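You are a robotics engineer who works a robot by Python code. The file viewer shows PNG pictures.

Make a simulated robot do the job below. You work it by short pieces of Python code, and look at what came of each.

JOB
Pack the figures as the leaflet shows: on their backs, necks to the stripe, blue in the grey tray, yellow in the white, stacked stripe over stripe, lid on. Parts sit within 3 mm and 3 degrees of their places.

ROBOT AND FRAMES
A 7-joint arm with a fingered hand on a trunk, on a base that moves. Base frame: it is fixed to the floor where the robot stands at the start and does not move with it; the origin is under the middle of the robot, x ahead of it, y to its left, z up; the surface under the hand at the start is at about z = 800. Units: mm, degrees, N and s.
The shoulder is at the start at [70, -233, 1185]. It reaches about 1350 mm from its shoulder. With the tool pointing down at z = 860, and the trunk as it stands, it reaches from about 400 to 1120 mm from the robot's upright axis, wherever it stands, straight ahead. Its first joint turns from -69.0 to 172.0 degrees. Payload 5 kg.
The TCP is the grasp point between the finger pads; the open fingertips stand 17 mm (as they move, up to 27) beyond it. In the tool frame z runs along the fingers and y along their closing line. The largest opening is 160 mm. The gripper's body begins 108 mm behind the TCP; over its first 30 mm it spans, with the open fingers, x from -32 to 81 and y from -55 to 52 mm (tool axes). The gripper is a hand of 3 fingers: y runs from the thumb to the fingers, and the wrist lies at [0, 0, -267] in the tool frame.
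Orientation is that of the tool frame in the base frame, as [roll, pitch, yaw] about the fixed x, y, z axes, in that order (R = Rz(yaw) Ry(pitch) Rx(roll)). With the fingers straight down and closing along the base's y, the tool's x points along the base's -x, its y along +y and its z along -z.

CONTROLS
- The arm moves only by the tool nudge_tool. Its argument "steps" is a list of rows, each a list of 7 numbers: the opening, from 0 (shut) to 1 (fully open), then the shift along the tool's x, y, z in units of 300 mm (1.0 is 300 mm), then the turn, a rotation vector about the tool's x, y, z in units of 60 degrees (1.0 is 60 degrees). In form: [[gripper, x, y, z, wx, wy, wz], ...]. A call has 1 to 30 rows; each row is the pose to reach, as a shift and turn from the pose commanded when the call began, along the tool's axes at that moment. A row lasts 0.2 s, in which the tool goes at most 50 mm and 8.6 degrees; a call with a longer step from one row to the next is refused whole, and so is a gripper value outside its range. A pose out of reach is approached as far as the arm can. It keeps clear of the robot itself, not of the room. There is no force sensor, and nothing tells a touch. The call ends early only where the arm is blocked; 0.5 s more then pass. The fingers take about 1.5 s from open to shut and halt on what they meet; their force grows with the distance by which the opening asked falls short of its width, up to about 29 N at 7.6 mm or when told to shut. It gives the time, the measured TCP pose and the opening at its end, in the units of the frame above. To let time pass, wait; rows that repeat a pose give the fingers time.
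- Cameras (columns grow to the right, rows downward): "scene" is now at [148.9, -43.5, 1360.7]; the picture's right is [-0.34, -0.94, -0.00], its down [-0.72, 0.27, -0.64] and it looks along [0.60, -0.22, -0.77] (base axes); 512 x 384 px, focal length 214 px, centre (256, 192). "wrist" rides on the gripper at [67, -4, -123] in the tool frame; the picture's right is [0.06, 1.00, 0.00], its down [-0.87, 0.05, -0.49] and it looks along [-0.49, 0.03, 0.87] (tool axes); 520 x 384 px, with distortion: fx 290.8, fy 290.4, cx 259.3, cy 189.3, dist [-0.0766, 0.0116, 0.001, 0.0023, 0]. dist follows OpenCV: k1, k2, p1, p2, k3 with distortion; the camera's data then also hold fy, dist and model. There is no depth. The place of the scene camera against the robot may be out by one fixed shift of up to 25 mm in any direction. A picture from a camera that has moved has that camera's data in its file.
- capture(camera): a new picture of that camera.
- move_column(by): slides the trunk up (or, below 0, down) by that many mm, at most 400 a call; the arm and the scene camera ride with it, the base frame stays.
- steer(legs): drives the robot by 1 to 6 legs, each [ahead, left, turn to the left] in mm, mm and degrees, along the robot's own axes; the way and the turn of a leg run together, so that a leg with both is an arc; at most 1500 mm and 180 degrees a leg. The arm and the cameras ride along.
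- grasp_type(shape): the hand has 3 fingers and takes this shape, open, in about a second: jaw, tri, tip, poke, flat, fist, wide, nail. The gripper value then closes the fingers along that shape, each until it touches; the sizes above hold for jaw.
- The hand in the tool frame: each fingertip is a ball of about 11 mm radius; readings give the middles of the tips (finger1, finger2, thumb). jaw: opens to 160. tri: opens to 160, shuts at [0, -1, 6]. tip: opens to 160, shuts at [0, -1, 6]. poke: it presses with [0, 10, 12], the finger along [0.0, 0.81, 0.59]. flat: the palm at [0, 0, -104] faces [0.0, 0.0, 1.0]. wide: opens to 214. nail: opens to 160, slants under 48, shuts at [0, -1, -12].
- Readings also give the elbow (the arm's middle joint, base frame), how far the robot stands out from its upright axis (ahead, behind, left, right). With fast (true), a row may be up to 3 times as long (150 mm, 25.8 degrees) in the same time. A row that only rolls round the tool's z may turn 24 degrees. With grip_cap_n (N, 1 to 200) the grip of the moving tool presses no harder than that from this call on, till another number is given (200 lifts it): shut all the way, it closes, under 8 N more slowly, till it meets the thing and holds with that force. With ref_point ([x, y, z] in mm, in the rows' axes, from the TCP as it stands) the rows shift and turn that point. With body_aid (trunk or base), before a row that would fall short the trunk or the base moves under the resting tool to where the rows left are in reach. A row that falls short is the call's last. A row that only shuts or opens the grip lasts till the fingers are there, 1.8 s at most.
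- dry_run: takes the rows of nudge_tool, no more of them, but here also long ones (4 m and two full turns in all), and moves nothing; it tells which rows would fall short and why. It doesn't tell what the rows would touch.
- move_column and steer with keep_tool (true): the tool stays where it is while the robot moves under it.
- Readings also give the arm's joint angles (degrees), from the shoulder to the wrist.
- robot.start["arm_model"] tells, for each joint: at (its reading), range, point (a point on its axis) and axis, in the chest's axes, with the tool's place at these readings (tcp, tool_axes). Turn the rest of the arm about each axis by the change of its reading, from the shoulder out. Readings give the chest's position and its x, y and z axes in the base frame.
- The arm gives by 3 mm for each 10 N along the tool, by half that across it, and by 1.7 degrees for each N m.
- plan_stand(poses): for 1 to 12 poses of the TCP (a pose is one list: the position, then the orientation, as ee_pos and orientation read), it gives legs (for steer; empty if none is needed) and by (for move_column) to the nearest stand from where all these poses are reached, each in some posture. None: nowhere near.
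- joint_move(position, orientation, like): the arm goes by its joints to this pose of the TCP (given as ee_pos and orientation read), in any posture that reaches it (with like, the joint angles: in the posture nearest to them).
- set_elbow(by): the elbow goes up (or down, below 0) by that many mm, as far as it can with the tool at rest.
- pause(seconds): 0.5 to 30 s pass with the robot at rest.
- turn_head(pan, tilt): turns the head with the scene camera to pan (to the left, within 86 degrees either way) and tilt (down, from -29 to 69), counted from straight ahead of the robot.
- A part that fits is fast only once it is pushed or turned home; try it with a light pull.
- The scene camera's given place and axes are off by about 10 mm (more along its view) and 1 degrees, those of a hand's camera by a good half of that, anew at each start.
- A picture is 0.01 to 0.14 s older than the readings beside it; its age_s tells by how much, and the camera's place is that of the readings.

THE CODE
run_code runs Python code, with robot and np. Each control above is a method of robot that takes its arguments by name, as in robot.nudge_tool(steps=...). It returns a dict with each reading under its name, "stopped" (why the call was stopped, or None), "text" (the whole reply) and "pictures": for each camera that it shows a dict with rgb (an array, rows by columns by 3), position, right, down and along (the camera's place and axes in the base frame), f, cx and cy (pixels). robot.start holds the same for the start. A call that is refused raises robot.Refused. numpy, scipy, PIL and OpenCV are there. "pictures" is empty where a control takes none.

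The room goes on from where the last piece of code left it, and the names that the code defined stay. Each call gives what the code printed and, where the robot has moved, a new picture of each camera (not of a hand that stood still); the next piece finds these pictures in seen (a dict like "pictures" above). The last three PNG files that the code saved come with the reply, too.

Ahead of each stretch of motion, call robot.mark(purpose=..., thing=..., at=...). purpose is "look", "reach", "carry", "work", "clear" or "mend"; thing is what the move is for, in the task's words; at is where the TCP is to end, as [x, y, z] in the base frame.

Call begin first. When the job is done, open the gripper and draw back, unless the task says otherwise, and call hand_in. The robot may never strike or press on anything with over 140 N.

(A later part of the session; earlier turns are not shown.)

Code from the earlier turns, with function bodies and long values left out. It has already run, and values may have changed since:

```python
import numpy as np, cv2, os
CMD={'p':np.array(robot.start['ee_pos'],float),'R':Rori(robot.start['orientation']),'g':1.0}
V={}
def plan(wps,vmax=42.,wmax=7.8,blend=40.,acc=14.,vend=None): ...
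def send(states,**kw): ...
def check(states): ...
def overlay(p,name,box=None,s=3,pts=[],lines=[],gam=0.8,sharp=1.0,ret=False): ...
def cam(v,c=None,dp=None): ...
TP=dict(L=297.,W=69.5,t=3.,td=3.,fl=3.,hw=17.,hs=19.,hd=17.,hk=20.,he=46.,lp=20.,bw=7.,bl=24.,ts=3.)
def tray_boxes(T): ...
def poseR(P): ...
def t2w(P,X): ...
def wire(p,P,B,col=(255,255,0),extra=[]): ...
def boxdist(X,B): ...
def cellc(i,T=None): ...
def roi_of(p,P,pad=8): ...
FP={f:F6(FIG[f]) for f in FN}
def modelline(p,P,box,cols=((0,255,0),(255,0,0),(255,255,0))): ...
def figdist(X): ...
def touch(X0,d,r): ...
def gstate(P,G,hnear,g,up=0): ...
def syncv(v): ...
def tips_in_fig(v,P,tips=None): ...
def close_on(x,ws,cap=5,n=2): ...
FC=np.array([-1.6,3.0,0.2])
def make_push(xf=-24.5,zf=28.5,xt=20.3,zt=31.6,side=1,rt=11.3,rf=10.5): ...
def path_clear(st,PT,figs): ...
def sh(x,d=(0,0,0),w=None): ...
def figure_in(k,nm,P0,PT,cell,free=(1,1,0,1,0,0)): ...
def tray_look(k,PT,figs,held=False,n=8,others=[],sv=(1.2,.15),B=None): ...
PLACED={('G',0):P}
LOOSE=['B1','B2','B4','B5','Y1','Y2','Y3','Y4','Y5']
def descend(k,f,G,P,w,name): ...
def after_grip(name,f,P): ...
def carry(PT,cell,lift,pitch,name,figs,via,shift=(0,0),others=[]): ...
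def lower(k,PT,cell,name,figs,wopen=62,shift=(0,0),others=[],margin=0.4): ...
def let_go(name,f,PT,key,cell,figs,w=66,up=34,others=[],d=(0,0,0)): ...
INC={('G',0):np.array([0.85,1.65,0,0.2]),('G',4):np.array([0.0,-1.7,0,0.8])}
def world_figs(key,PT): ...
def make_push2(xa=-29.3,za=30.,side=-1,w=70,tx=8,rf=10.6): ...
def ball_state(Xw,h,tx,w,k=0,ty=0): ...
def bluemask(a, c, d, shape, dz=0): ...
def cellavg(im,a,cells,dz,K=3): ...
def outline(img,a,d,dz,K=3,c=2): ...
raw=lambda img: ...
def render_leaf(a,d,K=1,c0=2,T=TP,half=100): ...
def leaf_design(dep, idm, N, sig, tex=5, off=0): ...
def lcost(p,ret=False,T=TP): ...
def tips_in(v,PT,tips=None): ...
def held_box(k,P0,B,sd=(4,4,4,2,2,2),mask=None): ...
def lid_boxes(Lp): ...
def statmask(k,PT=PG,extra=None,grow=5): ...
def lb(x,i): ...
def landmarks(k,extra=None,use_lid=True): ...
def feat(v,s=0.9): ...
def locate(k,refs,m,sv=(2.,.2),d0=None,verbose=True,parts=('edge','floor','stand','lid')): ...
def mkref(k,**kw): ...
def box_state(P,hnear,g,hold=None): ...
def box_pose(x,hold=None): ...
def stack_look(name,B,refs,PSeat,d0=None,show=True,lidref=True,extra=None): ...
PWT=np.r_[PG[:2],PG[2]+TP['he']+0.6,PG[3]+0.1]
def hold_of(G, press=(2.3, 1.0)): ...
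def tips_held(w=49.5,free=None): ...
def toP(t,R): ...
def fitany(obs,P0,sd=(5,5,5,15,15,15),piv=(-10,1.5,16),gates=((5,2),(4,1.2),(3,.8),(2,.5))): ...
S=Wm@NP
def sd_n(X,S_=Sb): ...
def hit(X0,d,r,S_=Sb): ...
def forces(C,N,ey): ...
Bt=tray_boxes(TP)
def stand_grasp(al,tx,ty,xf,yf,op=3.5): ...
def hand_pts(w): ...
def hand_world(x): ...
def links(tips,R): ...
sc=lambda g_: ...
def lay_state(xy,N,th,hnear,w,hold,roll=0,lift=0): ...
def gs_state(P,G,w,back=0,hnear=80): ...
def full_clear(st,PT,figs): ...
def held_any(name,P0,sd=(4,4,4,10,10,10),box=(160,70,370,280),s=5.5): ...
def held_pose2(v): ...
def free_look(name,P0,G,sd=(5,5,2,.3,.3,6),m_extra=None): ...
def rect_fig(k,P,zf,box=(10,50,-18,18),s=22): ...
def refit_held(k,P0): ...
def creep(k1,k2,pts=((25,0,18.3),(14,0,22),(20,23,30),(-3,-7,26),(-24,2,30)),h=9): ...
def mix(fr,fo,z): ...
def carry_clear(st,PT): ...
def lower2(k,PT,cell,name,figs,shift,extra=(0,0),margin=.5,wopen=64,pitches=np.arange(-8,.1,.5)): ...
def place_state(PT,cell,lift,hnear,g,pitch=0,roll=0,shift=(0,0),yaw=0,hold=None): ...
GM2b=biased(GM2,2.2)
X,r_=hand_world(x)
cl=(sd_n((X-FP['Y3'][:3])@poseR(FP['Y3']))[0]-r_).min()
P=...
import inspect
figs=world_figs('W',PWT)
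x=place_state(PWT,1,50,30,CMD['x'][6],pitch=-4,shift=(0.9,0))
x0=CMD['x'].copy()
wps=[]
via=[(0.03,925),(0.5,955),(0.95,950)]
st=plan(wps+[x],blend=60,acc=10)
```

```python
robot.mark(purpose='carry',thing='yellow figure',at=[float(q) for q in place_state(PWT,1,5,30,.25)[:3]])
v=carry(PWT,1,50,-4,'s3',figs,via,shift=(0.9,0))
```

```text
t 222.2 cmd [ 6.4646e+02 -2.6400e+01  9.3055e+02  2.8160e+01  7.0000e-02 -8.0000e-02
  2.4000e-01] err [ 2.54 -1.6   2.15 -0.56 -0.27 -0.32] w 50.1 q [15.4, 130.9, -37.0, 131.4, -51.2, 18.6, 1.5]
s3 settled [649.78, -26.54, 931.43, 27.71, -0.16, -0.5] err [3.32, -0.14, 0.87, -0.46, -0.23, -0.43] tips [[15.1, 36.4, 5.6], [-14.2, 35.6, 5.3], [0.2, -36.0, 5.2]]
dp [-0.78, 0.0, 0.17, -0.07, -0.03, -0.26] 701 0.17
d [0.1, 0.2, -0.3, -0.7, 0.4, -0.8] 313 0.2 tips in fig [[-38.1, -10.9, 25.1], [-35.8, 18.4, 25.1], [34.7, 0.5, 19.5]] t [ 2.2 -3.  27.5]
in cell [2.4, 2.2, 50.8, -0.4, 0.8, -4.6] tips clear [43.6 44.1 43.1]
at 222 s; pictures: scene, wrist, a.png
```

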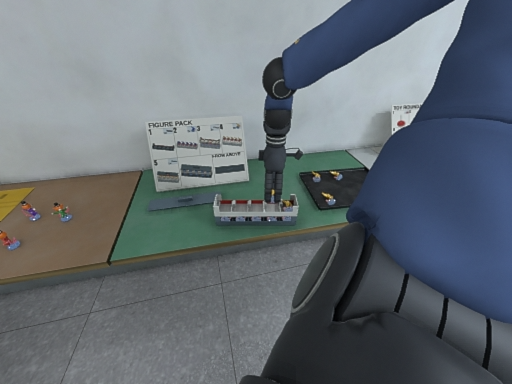

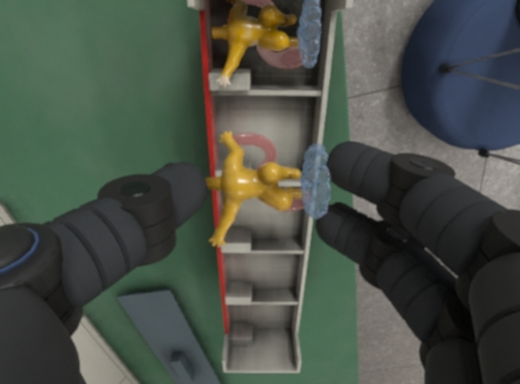

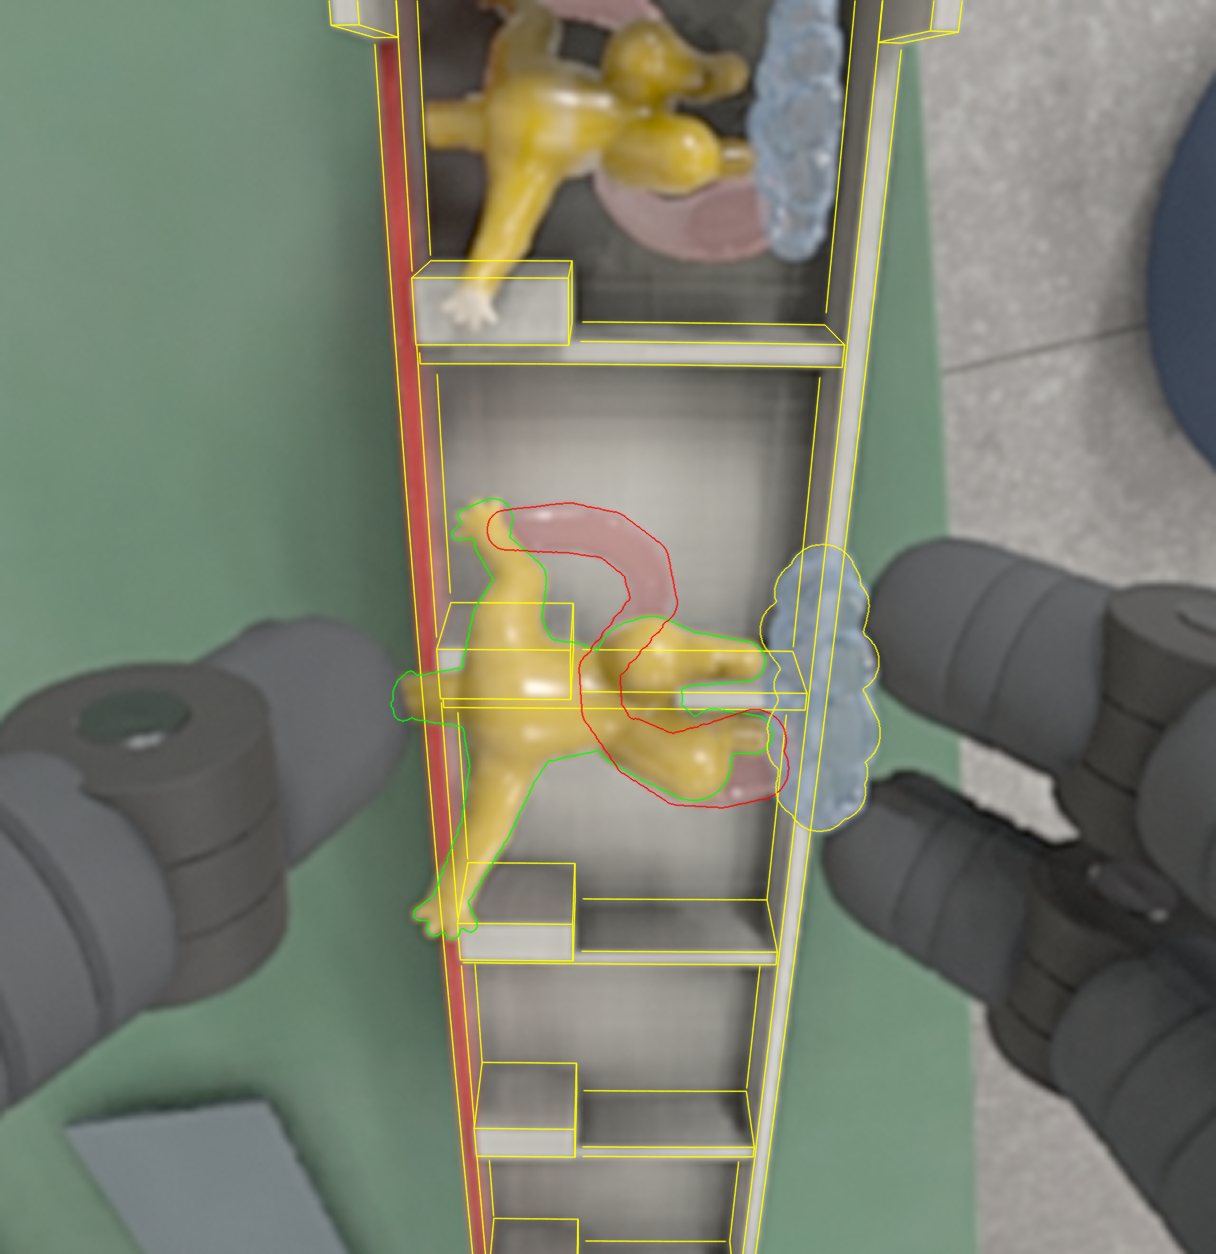

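```python
v=lower('s3',PWT,1,'s4',figs,wopen=64,shift=(1.0,0),margin=0.5)
```

```text
release lift 7.8 pitch -5.5 drops [5.6 7.9]
t 223.9 cmd [ 6.4622e+02 -2.6080e+01  8.8859e+02  2.8860e+01  8.3000e-01  2.7000e-01
  2.4000e-01] err [-0.42 -1.92  0.41  0.24  0.27  0.23] w 50.1 q [12.8, 127.6, -38.0, 132.3, -50.9, 12.3, 0.9]
s4 settled [647.39, -26.21, 888.86, 29.15, 1.2, 0.6] err [1.17, -0.13, 0.27, 0.29, 0.37, 0.33] tips [[15.1, 36.4, 5.6], [-14.2, 35.6, 5.3], [0.2, -36.0, 5.2]]
dp [-1.11, 0.03, -0.44, -0.01, 0.06, -0.15] 748 0.25
d [-0.3, -0.1, 0.1, 0.6, -0.5, 0.8] 331 0.25 tips in fig [[-38.2, -10.6, 24.4], [-35.7, 18.6, 24.6], [34.8, 0.1, 19.9]] t [ 2.3 -2.7 27.4]
in cell [1.0, -0.6, 7.7, 1.7, -0.9, -5.1] tips clear [ 0.4 -0.   0.7]
at 224 s; pictures: scene, wrist, a.png
```

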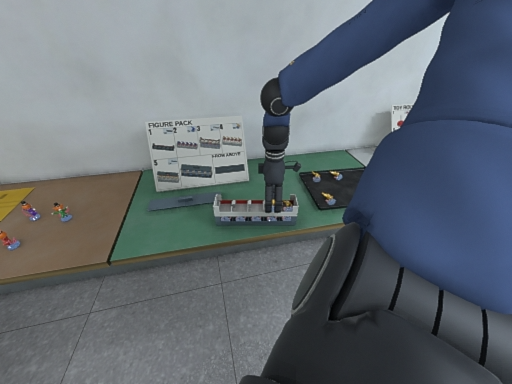

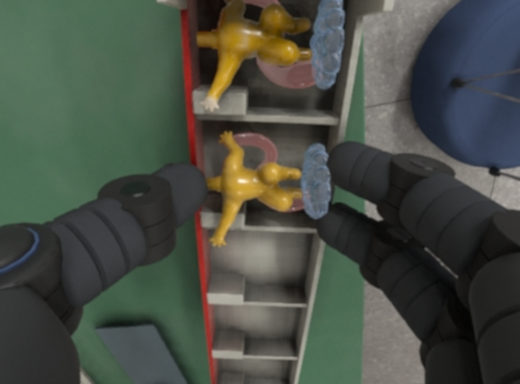

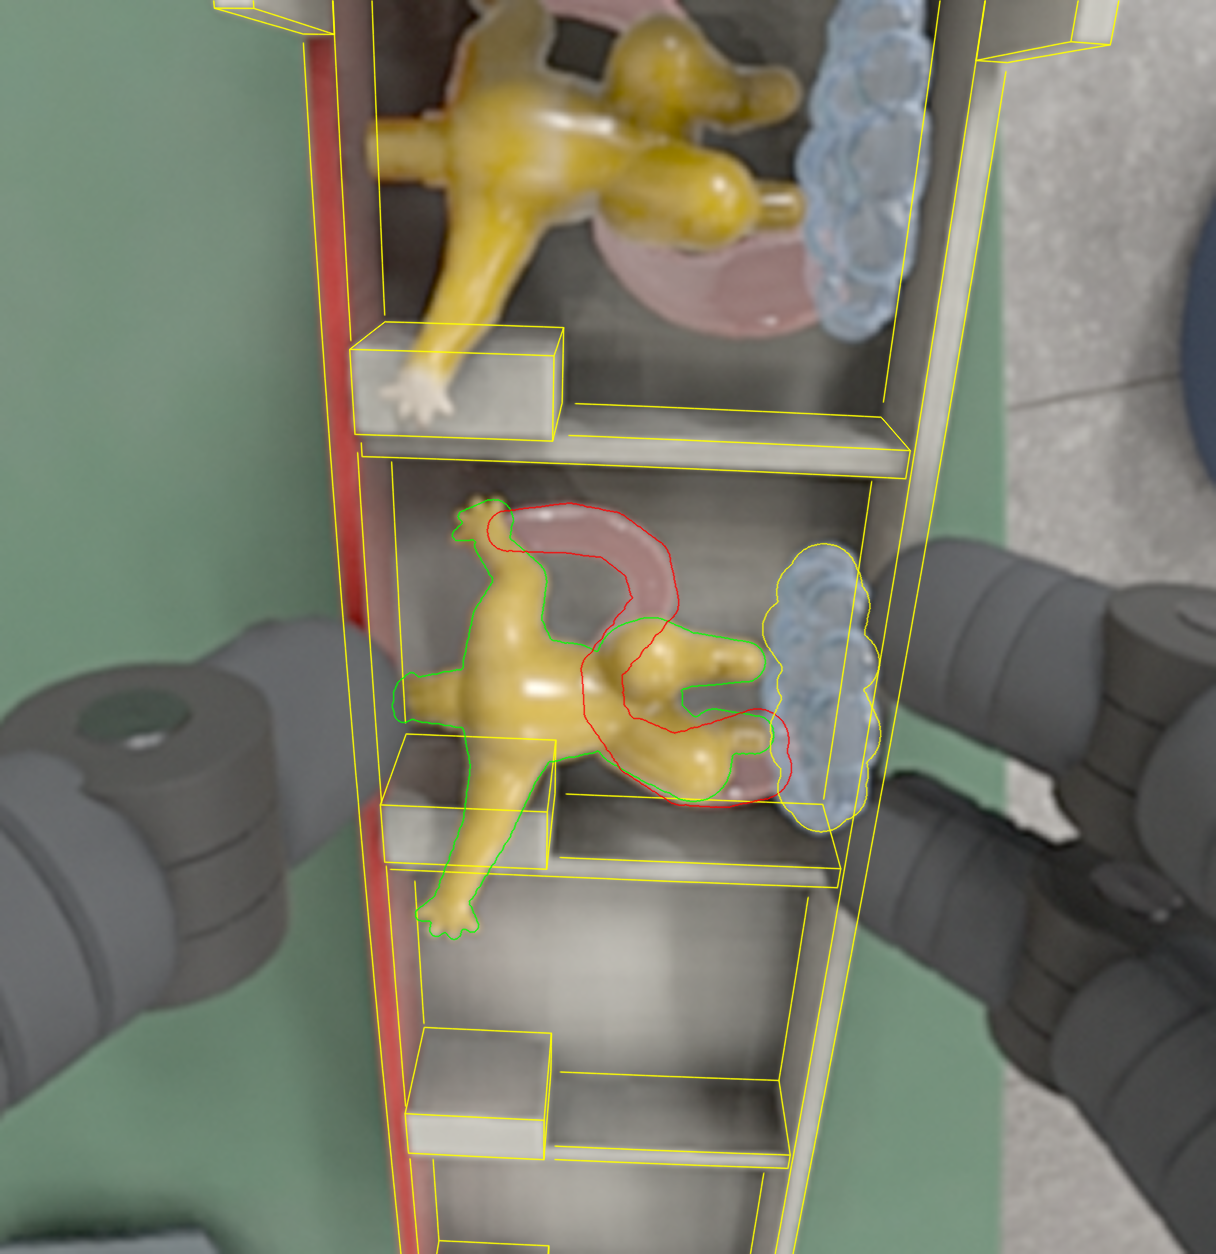

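```python
syncv(V['s4']);P=let_go('s5','Y4',PWT,'W',1,figs,w=64,up=34)
```

```text
t 226.3 cmd [ 6.4629e+02 -2.6180e+01  9.2242e+02  2.9000e+01  1.1800e+00  6.6000e-01
  4.0000e-01] err [ 1.61 -1.42 -0.22  0.1   0.02 -0.16] w 63.4 q [14.6, 130.2, -36.8, 132.3, -51.8, 16.0, 0.8]
s5 settled [645.28, -26.63, 921.25, 29.26, 1.1, 0.52] err [-1.0, -0.45, -1.17, 0.26, -0.07, -0.13] tips [[14.8, 41.5, 6.0], [-15.2, 42.2, 5.5], [-0.3, -43.9, 4.5]]
dp [1.0, 0.22, 0.8, -0.05, 0.03, -0.28] 887 0.15
Y4 cell 1 [3.2, -2.8, 0.0, 1.7, 0.0, 0.0] 309 0.18 free [3.1, -2.7, -0.6, 1.8, -0.3, 0.3] 0.19
at 226 s; pictures: scene, wrist, a.png
```

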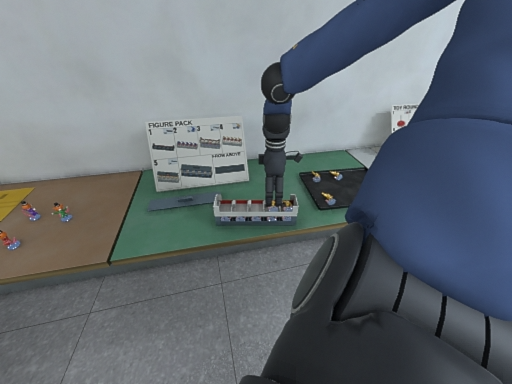

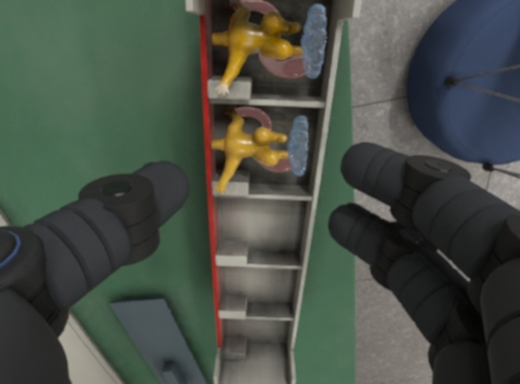

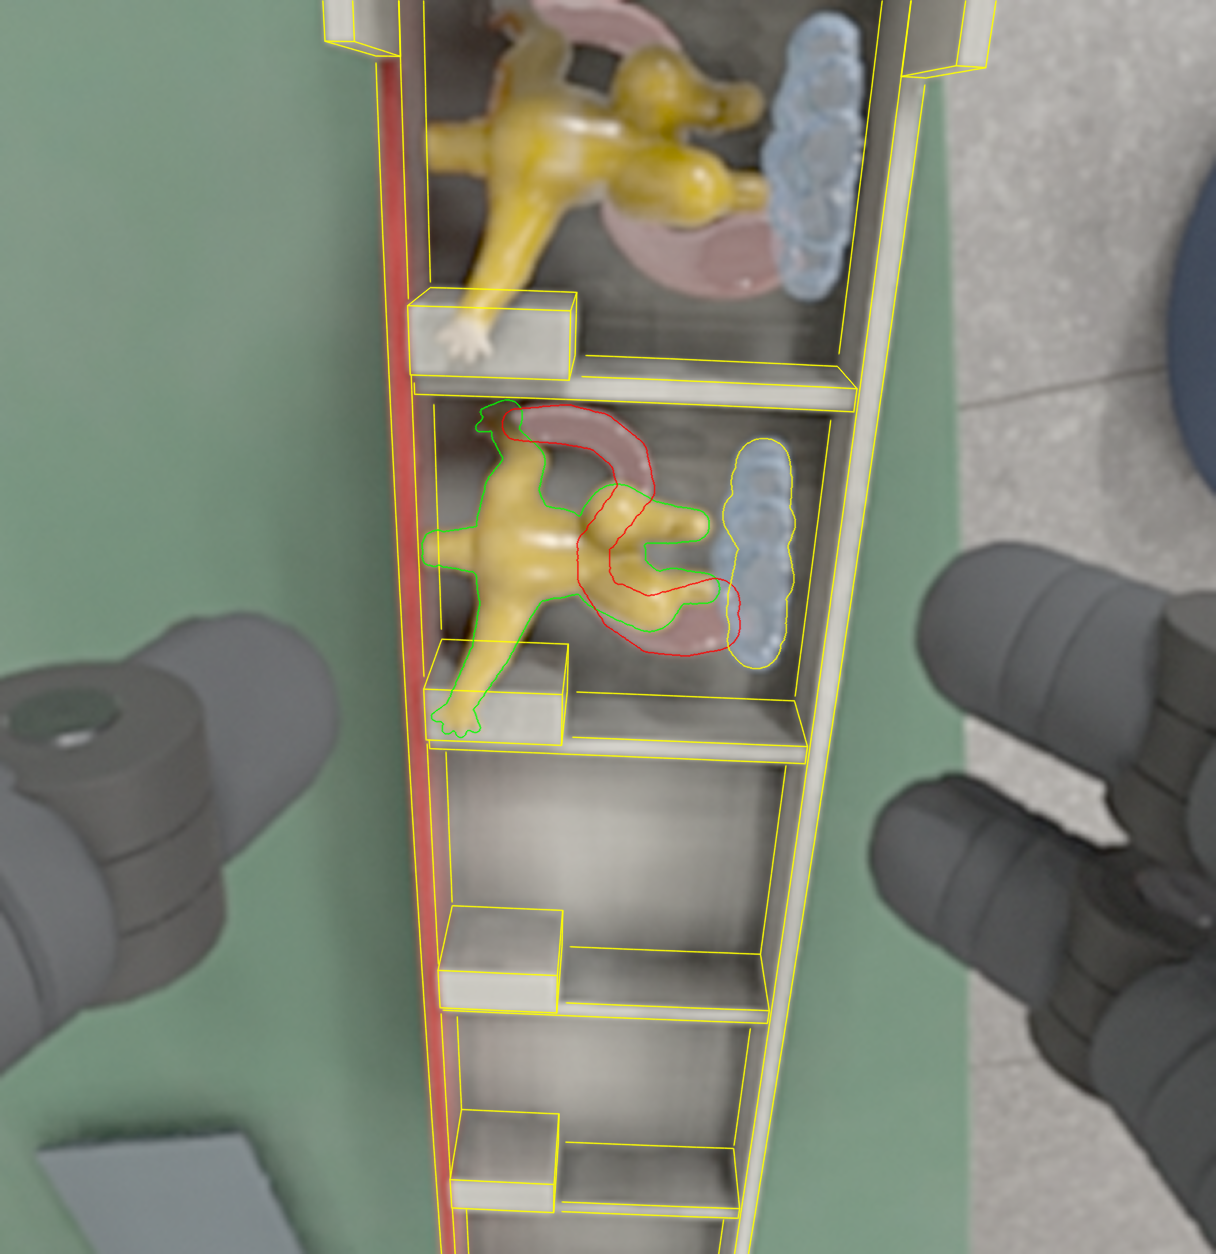

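```python
INC[('W',1)]=np.array([3.2,-2.8,0,1.7])
print(TP);print(np.round(Bt,1).tolist());print(cellc(1),FC)
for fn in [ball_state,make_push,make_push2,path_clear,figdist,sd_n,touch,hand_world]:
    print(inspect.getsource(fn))
print(np.round(S,1).tolist())
```

```text
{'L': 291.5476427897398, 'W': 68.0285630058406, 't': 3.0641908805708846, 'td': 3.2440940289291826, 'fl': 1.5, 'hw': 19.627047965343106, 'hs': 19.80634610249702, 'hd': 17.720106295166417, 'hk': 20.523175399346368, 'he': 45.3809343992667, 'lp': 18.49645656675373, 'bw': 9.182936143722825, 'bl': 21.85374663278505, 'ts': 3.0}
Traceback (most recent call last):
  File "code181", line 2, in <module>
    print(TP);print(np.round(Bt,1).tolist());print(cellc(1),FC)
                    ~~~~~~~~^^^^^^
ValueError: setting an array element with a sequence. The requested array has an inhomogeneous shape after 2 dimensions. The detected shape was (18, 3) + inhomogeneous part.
at 226 s; pictures: none, as the robot has not moved
```

```python
print(Bt);print(cellc(1),FC)
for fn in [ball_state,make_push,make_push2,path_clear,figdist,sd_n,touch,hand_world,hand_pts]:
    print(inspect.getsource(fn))
print(np.round(S,1).tolist())
```

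```text
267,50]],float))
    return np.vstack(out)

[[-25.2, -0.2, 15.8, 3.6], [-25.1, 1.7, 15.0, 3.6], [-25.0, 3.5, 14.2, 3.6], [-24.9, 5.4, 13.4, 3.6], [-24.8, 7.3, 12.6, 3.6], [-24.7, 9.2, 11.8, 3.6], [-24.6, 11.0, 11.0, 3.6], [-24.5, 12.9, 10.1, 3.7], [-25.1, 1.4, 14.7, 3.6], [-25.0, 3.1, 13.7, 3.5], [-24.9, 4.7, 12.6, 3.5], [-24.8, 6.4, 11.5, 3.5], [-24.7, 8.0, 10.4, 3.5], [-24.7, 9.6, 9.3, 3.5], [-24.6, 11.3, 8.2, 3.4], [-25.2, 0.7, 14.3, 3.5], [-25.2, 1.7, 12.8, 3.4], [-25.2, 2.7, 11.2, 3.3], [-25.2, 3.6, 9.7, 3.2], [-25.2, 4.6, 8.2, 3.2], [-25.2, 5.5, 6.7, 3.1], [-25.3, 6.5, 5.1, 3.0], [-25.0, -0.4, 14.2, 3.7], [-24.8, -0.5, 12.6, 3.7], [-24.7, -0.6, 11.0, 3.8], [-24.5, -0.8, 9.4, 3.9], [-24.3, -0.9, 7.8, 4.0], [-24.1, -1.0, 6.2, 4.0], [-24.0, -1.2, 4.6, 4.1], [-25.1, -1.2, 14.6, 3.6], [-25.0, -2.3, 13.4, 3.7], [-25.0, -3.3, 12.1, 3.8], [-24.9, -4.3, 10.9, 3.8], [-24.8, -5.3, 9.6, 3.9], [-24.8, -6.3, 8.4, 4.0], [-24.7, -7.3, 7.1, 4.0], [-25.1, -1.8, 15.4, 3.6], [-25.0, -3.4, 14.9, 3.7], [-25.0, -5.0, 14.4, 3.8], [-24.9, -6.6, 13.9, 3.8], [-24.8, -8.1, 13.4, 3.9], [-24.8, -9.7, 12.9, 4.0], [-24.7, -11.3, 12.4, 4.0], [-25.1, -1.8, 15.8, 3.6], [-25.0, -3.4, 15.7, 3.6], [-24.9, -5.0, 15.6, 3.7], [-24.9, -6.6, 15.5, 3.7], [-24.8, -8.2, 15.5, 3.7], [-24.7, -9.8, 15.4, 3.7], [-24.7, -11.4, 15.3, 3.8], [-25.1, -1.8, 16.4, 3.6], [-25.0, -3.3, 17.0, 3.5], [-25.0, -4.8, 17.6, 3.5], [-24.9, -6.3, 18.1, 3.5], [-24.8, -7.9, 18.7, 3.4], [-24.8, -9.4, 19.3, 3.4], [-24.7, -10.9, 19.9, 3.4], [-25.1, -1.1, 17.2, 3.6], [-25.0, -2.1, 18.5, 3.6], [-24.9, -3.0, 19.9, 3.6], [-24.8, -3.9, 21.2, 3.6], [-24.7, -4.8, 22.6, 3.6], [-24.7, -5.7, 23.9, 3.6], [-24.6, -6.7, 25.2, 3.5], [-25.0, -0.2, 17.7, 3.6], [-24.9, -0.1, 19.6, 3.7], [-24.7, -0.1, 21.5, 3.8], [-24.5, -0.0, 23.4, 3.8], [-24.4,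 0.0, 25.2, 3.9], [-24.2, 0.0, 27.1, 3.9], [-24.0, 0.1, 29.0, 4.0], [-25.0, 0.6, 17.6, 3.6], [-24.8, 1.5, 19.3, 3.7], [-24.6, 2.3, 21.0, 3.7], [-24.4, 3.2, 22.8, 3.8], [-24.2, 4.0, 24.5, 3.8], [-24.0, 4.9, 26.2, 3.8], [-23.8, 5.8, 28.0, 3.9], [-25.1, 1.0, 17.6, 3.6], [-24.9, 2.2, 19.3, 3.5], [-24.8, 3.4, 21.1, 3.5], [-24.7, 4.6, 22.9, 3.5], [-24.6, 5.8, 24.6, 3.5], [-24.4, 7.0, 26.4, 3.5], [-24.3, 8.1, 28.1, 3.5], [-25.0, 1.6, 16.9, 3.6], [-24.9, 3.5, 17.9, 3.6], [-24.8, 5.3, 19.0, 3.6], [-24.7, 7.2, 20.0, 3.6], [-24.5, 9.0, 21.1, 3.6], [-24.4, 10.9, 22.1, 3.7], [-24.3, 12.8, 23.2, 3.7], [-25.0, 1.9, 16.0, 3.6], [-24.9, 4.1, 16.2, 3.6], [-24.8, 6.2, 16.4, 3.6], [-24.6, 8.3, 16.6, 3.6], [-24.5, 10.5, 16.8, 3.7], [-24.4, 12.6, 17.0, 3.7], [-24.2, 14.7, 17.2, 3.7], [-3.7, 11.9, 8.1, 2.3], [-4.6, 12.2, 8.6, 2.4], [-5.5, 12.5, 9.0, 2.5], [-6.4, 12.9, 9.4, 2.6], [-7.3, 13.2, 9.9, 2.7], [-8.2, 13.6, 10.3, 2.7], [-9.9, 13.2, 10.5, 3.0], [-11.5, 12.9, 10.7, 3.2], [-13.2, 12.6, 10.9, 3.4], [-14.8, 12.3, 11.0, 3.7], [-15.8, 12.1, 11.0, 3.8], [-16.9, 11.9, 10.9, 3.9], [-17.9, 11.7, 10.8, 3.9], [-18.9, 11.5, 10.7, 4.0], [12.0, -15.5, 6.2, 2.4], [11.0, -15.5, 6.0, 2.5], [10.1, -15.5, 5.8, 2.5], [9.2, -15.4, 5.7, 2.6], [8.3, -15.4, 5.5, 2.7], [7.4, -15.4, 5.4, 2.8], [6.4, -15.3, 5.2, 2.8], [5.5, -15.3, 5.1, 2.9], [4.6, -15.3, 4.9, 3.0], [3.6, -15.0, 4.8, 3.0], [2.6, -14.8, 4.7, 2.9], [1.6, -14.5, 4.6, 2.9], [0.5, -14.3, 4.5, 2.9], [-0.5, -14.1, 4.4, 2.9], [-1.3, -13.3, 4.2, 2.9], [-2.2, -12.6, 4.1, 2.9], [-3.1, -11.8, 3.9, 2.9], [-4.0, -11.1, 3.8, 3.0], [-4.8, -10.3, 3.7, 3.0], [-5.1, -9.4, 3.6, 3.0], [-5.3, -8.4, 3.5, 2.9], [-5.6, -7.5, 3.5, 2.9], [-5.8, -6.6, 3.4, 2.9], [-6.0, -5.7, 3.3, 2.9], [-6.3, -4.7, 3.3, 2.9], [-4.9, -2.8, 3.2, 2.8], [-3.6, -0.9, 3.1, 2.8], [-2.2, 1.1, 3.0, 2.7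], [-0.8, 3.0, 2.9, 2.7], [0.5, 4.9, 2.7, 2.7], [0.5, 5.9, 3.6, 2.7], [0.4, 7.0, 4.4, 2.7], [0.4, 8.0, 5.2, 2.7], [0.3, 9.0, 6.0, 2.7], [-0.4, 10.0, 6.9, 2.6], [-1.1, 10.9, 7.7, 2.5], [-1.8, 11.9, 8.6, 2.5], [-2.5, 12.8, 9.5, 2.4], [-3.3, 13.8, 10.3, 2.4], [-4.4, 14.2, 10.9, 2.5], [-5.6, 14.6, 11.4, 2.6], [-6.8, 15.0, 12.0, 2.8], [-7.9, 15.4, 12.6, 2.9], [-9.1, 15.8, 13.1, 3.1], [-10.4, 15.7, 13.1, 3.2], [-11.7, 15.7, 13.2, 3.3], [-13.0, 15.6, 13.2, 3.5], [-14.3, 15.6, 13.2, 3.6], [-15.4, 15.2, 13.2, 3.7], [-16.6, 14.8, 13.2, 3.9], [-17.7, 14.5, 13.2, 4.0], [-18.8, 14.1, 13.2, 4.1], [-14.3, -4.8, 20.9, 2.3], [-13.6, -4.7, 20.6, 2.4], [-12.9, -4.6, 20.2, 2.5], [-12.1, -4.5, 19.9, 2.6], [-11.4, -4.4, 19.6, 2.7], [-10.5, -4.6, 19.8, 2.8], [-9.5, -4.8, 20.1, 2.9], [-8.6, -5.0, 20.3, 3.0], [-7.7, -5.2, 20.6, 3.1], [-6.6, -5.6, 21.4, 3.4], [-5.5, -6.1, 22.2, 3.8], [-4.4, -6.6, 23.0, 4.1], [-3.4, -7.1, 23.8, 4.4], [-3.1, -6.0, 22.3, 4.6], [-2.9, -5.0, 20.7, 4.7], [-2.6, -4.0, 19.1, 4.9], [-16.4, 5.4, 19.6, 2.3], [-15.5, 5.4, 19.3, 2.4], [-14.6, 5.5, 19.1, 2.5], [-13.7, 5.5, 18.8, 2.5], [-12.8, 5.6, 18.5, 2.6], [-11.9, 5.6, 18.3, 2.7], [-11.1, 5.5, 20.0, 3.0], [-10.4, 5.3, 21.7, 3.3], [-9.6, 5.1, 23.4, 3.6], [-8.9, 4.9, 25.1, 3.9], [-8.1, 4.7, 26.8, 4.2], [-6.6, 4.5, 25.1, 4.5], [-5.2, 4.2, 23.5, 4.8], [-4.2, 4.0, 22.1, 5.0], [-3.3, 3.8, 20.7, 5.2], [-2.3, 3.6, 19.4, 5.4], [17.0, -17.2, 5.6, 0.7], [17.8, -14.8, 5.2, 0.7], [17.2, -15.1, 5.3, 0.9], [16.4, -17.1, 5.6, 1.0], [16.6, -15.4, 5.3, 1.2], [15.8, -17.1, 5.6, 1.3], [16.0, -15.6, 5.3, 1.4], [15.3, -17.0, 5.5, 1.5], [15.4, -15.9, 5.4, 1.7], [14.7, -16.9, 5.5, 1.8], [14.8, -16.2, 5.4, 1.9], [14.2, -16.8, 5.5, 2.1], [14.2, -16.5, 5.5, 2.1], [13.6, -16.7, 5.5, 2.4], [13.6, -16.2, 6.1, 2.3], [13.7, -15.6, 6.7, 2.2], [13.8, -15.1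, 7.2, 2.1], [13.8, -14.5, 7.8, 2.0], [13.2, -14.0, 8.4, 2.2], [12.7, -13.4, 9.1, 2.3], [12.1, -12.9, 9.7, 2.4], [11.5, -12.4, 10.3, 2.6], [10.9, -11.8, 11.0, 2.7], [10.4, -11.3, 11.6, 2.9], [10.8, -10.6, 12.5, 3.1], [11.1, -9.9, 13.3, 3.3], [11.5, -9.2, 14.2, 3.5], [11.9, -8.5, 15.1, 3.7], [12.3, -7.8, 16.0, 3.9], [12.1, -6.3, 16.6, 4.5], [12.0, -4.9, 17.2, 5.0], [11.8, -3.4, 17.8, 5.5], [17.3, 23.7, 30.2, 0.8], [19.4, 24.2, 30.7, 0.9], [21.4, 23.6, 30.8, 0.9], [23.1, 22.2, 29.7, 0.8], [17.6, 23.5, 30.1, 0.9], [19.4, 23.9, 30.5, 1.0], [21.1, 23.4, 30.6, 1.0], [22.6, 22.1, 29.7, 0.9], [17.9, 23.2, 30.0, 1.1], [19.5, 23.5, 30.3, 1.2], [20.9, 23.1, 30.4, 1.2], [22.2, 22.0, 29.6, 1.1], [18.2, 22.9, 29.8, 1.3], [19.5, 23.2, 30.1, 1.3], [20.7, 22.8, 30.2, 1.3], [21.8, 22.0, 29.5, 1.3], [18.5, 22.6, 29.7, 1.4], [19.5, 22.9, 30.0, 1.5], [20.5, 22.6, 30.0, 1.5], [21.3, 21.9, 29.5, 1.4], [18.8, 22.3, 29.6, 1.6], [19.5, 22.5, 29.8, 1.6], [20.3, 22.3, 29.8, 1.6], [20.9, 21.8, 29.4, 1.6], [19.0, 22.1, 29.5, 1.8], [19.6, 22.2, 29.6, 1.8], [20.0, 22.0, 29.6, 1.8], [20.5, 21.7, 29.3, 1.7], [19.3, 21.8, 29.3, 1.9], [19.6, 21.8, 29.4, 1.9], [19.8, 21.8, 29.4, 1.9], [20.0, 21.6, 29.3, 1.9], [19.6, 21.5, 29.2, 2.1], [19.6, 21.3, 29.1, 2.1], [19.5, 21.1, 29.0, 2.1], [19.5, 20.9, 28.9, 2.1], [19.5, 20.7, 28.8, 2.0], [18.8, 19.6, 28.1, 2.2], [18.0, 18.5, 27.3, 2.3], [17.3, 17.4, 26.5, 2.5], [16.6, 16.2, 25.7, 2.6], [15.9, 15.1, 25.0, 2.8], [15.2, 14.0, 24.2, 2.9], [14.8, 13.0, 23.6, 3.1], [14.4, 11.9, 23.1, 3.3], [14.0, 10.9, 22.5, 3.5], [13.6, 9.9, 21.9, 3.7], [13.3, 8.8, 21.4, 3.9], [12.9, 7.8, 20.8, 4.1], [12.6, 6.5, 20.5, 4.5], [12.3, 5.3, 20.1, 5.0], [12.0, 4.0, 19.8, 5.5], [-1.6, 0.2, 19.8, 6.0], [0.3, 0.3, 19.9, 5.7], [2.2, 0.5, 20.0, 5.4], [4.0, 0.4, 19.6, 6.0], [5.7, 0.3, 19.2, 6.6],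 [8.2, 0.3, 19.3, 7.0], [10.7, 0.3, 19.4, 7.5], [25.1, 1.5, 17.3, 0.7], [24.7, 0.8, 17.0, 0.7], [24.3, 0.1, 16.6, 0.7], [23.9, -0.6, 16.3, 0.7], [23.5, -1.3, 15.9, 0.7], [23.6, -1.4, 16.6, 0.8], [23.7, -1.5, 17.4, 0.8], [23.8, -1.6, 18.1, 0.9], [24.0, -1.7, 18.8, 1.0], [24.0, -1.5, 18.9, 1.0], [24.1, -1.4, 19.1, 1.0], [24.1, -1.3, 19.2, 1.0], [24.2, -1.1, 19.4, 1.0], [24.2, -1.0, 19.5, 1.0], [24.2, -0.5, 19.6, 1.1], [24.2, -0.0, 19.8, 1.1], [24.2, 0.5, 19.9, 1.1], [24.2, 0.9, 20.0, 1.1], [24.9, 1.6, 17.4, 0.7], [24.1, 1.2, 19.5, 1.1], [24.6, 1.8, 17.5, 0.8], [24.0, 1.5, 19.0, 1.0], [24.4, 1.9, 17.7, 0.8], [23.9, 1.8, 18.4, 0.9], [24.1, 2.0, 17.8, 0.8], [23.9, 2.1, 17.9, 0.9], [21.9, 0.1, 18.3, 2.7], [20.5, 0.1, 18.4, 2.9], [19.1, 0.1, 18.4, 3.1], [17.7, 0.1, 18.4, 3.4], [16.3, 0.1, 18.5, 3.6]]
at 226 s; pictures: none, as the robot has not moved
```

```python
print(cellc(1),FC)
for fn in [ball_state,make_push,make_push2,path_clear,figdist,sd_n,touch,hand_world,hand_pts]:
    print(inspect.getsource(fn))
P=PLACED[('W',1)]
COM=np.array([-8,1.5,16])
for z in (26,27.5,29,30.5,32):
  for ang in (130,140,150,160):
    u=np.array([np.cos(np.radians(ang)),np.sin(np.radians(ang)),0]);nrm=np.array([-u[1],u[0],0])
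    for off in (-4,0,4,8):
        X0=COM*[1,1,0]+[0,0,z]-u*55+nrm*off
        X=X0+np.arange(0,70,.1)[:,None]*u;d,n=figdist(X)
        k=np.argmax(d<11.2)
        if d[k]>=11.2: continue
        c=X[k]-n[k]*d[k]
        Xt=(t2w(P,X[k])-PWT[:3])@poseR(PWT);ct=boxdist(Xt[None],Bt)[0]-11.3
        r=c-COM;lever=r[0]*u[1]-r[1]*u[0]
        if z in (29,27.5) or ang==140: print(z,ang,off,'ball',np.round(X[k],1),'c',np.round(c,1),'n',np.round(n[k],2),'fric ang %.0f'%np.degrees(np.arccos(-n[k]@u)),'lever %.1f'%lever,'tray %.1f'%ct)
```

```text
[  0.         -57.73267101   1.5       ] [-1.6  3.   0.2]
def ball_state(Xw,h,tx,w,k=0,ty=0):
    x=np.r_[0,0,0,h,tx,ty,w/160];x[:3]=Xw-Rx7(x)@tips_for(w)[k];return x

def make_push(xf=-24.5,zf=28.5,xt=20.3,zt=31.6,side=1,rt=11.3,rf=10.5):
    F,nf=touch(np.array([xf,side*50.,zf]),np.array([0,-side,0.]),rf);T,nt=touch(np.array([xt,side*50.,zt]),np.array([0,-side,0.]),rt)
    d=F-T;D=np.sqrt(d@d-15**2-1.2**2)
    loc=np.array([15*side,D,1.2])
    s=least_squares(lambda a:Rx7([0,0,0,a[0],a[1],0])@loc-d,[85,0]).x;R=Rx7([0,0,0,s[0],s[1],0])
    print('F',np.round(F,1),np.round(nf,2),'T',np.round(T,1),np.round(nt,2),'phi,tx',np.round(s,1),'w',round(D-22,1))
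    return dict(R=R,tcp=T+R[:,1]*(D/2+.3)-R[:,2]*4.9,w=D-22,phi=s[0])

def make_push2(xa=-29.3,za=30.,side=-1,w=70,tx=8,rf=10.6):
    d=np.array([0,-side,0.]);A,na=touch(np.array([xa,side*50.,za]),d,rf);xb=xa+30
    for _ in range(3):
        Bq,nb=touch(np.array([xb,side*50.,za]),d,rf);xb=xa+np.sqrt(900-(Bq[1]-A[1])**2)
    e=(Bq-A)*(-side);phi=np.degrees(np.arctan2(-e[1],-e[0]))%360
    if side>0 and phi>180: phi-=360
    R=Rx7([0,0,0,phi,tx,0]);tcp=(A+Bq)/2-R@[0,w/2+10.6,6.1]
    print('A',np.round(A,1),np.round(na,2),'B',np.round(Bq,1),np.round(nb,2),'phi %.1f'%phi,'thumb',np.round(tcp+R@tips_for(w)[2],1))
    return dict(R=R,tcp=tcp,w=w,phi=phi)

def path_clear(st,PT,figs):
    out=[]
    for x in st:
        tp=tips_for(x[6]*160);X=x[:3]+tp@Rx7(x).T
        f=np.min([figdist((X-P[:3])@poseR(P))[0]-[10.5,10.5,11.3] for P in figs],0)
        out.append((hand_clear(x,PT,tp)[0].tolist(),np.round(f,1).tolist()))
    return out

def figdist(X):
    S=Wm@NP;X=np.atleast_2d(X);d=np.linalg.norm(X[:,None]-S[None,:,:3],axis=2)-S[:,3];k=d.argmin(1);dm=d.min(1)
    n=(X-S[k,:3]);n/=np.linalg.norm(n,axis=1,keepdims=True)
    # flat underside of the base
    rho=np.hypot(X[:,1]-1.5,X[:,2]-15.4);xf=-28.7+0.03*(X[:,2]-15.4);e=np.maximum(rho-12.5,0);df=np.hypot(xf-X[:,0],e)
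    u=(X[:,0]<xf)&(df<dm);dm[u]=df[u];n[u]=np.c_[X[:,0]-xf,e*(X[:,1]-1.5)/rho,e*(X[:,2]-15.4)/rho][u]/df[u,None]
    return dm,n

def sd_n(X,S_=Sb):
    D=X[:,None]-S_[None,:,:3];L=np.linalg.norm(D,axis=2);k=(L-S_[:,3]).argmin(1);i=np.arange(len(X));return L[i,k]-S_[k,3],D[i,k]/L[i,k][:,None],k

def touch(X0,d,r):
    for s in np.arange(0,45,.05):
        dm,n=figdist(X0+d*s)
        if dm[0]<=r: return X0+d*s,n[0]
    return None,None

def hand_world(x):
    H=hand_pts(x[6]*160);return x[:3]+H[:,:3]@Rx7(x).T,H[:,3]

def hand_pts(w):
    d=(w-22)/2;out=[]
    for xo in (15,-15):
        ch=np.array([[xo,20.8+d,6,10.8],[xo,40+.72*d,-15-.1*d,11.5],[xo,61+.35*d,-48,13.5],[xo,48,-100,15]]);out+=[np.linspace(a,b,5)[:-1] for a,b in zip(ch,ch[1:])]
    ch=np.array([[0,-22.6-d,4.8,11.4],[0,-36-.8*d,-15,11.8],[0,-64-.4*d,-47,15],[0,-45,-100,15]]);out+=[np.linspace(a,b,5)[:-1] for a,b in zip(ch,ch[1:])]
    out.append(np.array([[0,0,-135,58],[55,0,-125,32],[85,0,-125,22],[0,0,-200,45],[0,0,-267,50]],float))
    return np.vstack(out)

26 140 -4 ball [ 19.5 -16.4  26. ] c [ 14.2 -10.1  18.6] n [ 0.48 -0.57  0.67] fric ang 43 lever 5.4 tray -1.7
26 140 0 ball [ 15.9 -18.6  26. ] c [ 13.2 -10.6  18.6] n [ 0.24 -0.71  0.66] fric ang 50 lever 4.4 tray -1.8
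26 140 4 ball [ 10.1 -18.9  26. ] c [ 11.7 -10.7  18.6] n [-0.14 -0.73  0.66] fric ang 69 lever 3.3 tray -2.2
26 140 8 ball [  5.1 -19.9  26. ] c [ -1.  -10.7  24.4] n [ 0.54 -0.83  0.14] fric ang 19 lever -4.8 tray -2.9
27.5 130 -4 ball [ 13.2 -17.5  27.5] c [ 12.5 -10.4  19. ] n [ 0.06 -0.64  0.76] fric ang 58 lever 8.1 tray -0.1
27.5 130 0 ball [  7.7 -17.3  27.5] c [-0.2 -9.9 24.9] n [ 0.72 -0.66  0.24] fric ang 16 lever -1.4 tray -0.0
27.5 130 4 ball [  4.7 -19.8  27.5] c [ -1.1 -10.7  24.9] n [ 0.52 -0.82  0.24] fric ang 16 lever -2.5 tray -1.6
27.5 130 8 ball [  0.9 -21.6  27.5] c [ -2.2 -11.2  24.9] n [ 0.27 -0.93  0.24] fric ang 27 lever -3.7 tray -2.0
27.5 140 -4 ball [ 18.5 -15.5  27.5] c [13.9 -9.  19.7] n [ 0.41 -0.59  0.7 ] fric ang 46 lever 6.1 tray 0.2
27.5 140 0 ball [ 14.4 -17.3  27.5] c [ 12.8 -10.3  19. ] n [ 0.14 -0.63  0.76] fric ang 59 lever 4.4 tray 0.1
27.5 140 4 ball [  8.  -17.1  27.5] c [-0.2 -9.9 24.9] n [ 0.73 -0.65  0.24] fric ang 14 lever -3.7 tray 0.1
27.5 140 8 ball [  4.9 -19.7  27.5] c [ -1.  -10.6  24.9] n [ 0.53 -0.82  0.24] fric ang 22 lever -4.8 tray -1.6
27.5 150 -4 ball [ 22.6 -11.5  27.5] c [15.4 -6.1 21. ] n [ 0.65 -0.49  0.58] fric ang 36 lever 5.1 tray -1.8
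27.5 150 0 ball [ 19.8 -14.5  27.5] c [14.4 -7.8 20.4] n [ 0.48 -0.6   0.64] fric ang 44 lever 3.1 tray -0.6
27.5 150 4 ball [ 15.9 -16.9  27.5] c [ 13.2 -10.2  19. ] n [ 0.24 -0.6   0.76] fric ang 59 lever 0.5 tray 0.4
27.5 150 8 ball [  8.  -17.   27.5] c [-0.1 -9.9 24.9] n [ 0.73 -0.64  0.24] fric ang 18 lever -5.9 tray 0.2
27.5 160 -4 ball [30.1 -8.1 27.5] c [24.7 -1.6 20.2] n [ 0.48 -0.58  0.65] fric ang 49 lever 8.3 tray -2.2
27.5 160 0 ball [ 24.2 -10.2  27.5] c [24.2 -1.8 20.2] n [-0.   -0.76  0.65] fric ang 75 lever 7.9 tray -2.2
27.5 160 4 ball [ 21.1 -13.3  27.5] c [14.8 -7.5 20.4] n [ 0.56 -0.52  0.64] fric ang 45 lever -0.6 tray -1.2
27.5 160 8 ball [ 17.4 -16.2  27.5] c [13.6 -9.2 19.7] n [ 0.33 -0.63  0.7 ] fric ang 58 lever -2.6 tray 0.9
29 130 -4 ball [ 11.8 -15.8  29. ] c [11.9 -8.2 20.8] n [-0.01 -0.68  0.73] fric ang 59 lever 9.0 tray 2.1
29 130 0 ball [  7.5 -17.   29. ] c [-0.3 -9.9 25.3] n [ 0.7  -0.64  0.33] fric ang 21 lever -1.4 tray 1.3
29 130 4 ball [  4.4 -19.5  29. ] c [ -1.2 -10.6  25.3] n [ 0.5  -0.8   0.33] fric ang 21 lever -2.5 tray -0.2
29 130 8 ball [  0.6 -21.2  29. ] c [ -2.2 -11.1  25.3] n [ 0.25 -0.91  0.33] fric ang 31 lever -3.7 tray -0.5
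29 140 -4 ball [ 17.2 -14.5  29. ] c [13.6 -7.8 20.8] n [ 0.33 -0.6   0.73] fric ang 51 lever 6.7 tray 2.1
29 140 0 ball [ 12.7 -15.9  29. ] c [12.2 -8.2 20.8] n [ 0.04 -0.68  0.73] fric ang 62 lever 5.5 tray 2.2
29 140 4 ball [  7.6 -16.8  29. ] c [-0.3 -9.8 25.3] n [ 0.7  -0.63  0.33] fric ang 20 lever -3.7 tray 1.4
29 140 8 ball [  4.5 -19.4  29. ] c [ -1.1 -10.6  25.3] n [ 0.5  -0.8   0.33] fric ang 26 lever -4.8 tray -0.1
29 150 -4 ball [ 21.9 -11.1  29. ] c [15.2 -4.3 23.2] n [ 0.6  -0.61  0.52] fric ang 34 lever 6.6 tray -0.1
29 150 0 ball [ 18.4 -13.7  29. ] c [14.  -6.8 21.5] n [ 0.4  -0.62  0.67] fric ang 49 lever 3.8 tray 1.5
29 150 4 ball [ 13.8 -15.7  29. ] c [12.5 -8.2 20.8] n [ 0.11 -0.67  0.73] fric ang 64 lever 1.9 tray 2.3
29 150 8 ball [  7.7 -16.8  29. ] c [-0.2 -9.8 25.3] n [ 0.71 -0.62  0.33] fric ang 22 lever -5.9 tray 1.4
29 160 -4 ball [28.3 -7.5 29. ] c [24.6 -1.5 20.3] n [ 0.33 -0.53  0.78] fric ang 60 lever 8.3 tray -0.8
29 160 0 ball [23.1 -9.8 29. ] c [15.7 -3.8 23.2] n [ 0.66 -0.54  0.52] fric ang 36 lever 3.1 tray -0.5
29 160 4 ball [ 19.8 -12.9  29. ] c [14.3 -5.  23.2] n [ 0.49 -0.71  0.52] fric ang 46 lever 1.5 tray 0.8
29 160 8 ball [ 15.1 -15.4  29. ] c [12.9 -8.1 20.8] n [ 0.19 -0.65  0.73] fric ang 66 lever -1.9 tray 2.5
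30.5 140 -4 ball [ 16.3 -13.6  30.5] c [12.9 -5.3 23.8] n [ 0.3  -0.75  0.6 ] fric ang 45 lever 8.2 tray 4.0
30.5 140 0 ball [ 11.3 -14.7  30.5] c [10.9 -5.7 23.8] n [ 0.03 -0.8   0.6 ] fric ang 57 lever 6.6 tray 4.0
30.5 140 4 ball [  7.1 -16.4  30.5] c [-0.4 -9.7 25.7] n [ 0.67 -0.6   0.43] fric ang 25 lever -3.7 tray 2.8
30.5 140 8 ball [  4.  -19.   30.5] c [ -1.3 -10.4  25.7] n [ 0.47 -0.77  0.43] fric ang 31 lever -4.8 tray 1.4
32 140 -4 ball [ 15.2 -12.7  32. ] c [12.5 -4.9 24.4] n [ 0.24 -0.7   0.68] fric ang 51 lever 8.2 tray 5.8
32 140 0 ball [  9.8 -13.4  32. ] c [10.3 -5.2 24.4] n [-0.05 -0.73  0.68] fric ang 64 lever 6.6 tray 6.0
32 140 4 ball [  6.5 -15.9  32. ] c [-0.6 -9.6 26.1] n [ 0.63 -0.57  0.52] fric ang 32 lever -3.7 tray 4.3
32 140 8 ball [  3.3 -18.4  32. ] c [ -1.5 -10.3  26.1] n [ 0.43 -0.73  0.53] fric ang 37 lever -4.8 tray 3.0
at 226 s; pictures: none, as the robot has not moved
```

```python
P=PLACED[('W',1)];figs=world_figs('W',PWT)
u=np.array([np.cos(np.radians(136)),np.sin(np.radians(136)),0])
for y0 in (-1.0,0,1.0):
    X0=np.array([6.6,-17.0,30.])+y0*np.array([u[1],-u[0],0])-u*8
    Xc,n=touch(X0,u,11.3);print(np.round(Xc,1),np.round(n,2))
Xc,n=touch(np.array([6.6,-17.0,30.])-u*8,u,11.3)
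syncv(V['s5']);h=CMD['x'][3];w=64
pre=ball_state(t2w(P,Xc-u*1.6),h,0,w,k=2)
a=sh(pre,(0,0,14));b=sh(CMD['x'],(0,0,0));b[:2]=(b[:2]+pre[:2]*1.5)/2.5;b[2]-=6
st=plan([b,a,pre],acc=5,blend=12,vend=3.5)
print(np.round(CMD['x'],1),np.round(pre,1),len(st),check(st))
print(full_clear(st,PWT,figs[:1]));print(full_clear(st,PWT,figs[1:]))
end=ball_state(t2w(P,Xc+u*4),h,0,w,k=2);print(full_clear([end],PWT,figs[:1]))
```

```text
[  6.1 -17.9  30. ] [ 0.6  -0.69  0.39]
[  6.9 -17.2  30. ] [ 0.65 -0.65  0.39]
[  7.5 -16.5  30. ] [ 0.69 -0.6   0.39]
[ 6.463e+02 -2.640e+01  9.221e+02  2.900e+01  1.100e+00  6.000e-01
  4.000e-01] [ 6.126e+02 -1.200e+01  8.881e+02  2.900e+01  0.000e+00  0.000e+00
  4.000e-01] 7 (True, 'every row is in reach')
[(33.0, 36.6), (31.9, 29.9), (26.9, 19.6), (17.8, 9.3), (8.9, 3.1), (3.4, 0.9), (1.3, 0.6)]
[(33.0, 27.8), (31.9, 27.5), (26.9, 20.5), (17.8, 13.2), (8.9, 6.0), (3.4, 2.6), (1.3, 1.6)]
[(3.6, 5.4)]
at 226 s; pictures: scene, wrist
```

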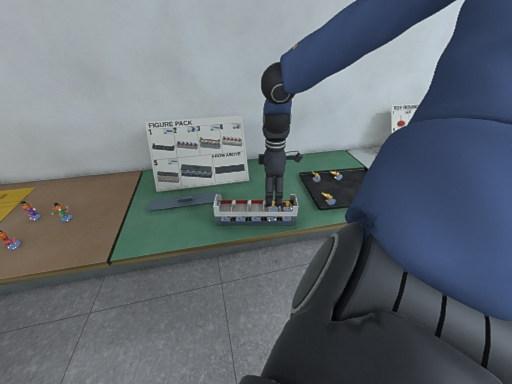

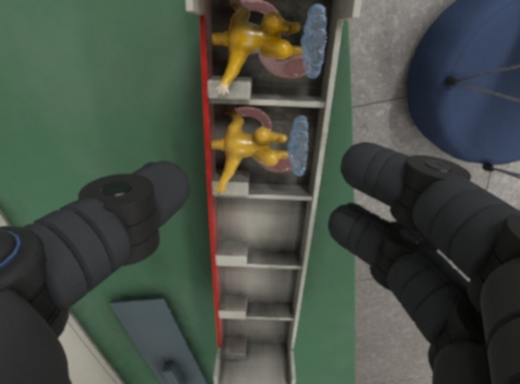

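```python
Xc,n=touch(np.array([6.6,-16.5,31.])-u*8,u,11.3);print(Xc,n)
pre=ball_state(t2w(P,Xc-u*1.2),h,0,w,k=2)
a=sh(pre,(0,0,7));b=sh(pre,(0,0,20));b[:2]+=(CMD['x'][:2]-pre[:2])*.25
st=plan([b,a],acc=5,blend=12,vend=3.5)
print(full_clear(st+[pre],PWT,figs[:1]));print(full_clear(st+[pre],PWT,figs[1:]))
robot.mark(purpose='mend',thing='yellow figure',at=[float(q) for q in pre[:3]])
r=send(st)
v=tray_look('s6',PWT,figs);P1,P6=figure_in('s6','Y4',P,PWT,1);p=cam(v)
print('tips in fig',np.round(tips_in_fig(v,P1),1).tolist(),'wanted',np.round(Xc-u*1.2,1))
overlay(v,'a.png',(100,0,420,330),3.8,lines=wire(p,PWT,tray_boxes(TP))+modelline(p,P1,roi_of(p,P1)),gam=0.6)
```

```text
[  6.74386796 -16.63893167  31.        ] [ 0.64485728 -0.61196525  0.45788386]
[(32.7, 36.9), (30.6, 30.7), (25.6, 21.5), (21.2, 13.1), (14.9, 7.6), (10.7, 4.8), (8.9, 3.7), (2.6, 1.7)]
[(32.7, 27.2), (30.6, 27.1), (25.6, 20.0), (21.2, 14.2), (14.9, 10.0), (10.7, 6.5), (8.9, 5.1), (2.6, 1.2)]
t 228.0 cmd [ 6.1311e+02 -1.1170e+01  8.9613e+02  2.8980e+01  0.0000e+00  0.0000e+00
  4.0000e-01] err [-0.21 -1.13  1.47  0.12 -0.1   0.2 ] w 63.4 q [17.3, 129.9, -42.3, 135.7, -50.0, 13.1, 0.5]
s6 settled [614.33, -11.61, 895.92, 29.2, 0.04, 0.08] err [1.21, -0.44, -0.21, 0.21, 0.04, 0.08] tips [[14.8, 41.5, 6.0], [-15.2, 42.2, 5.5], [-0.3, -43.9, 4.5]]
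dp [-1.34, 1.0, 0.34, 0.02, 0.08, -0.24] 682 0.25
Y4 cell 1 [3.4, -2.4, 0.0, 2.1, 0.0, 0.0] 217 0.28 free [3.6, -1.8, -1.0, 1.9, 0.1, -0.0] 0.24
tips in fig [[-79.0, -26.9, 37.1], [-77.7, 3.0, 37.5], [7.2, -17.5, 38.5]] wanted [  7.6 -17.5  31. ]
at 228 s; pictures: scene, wrist, a.png
```

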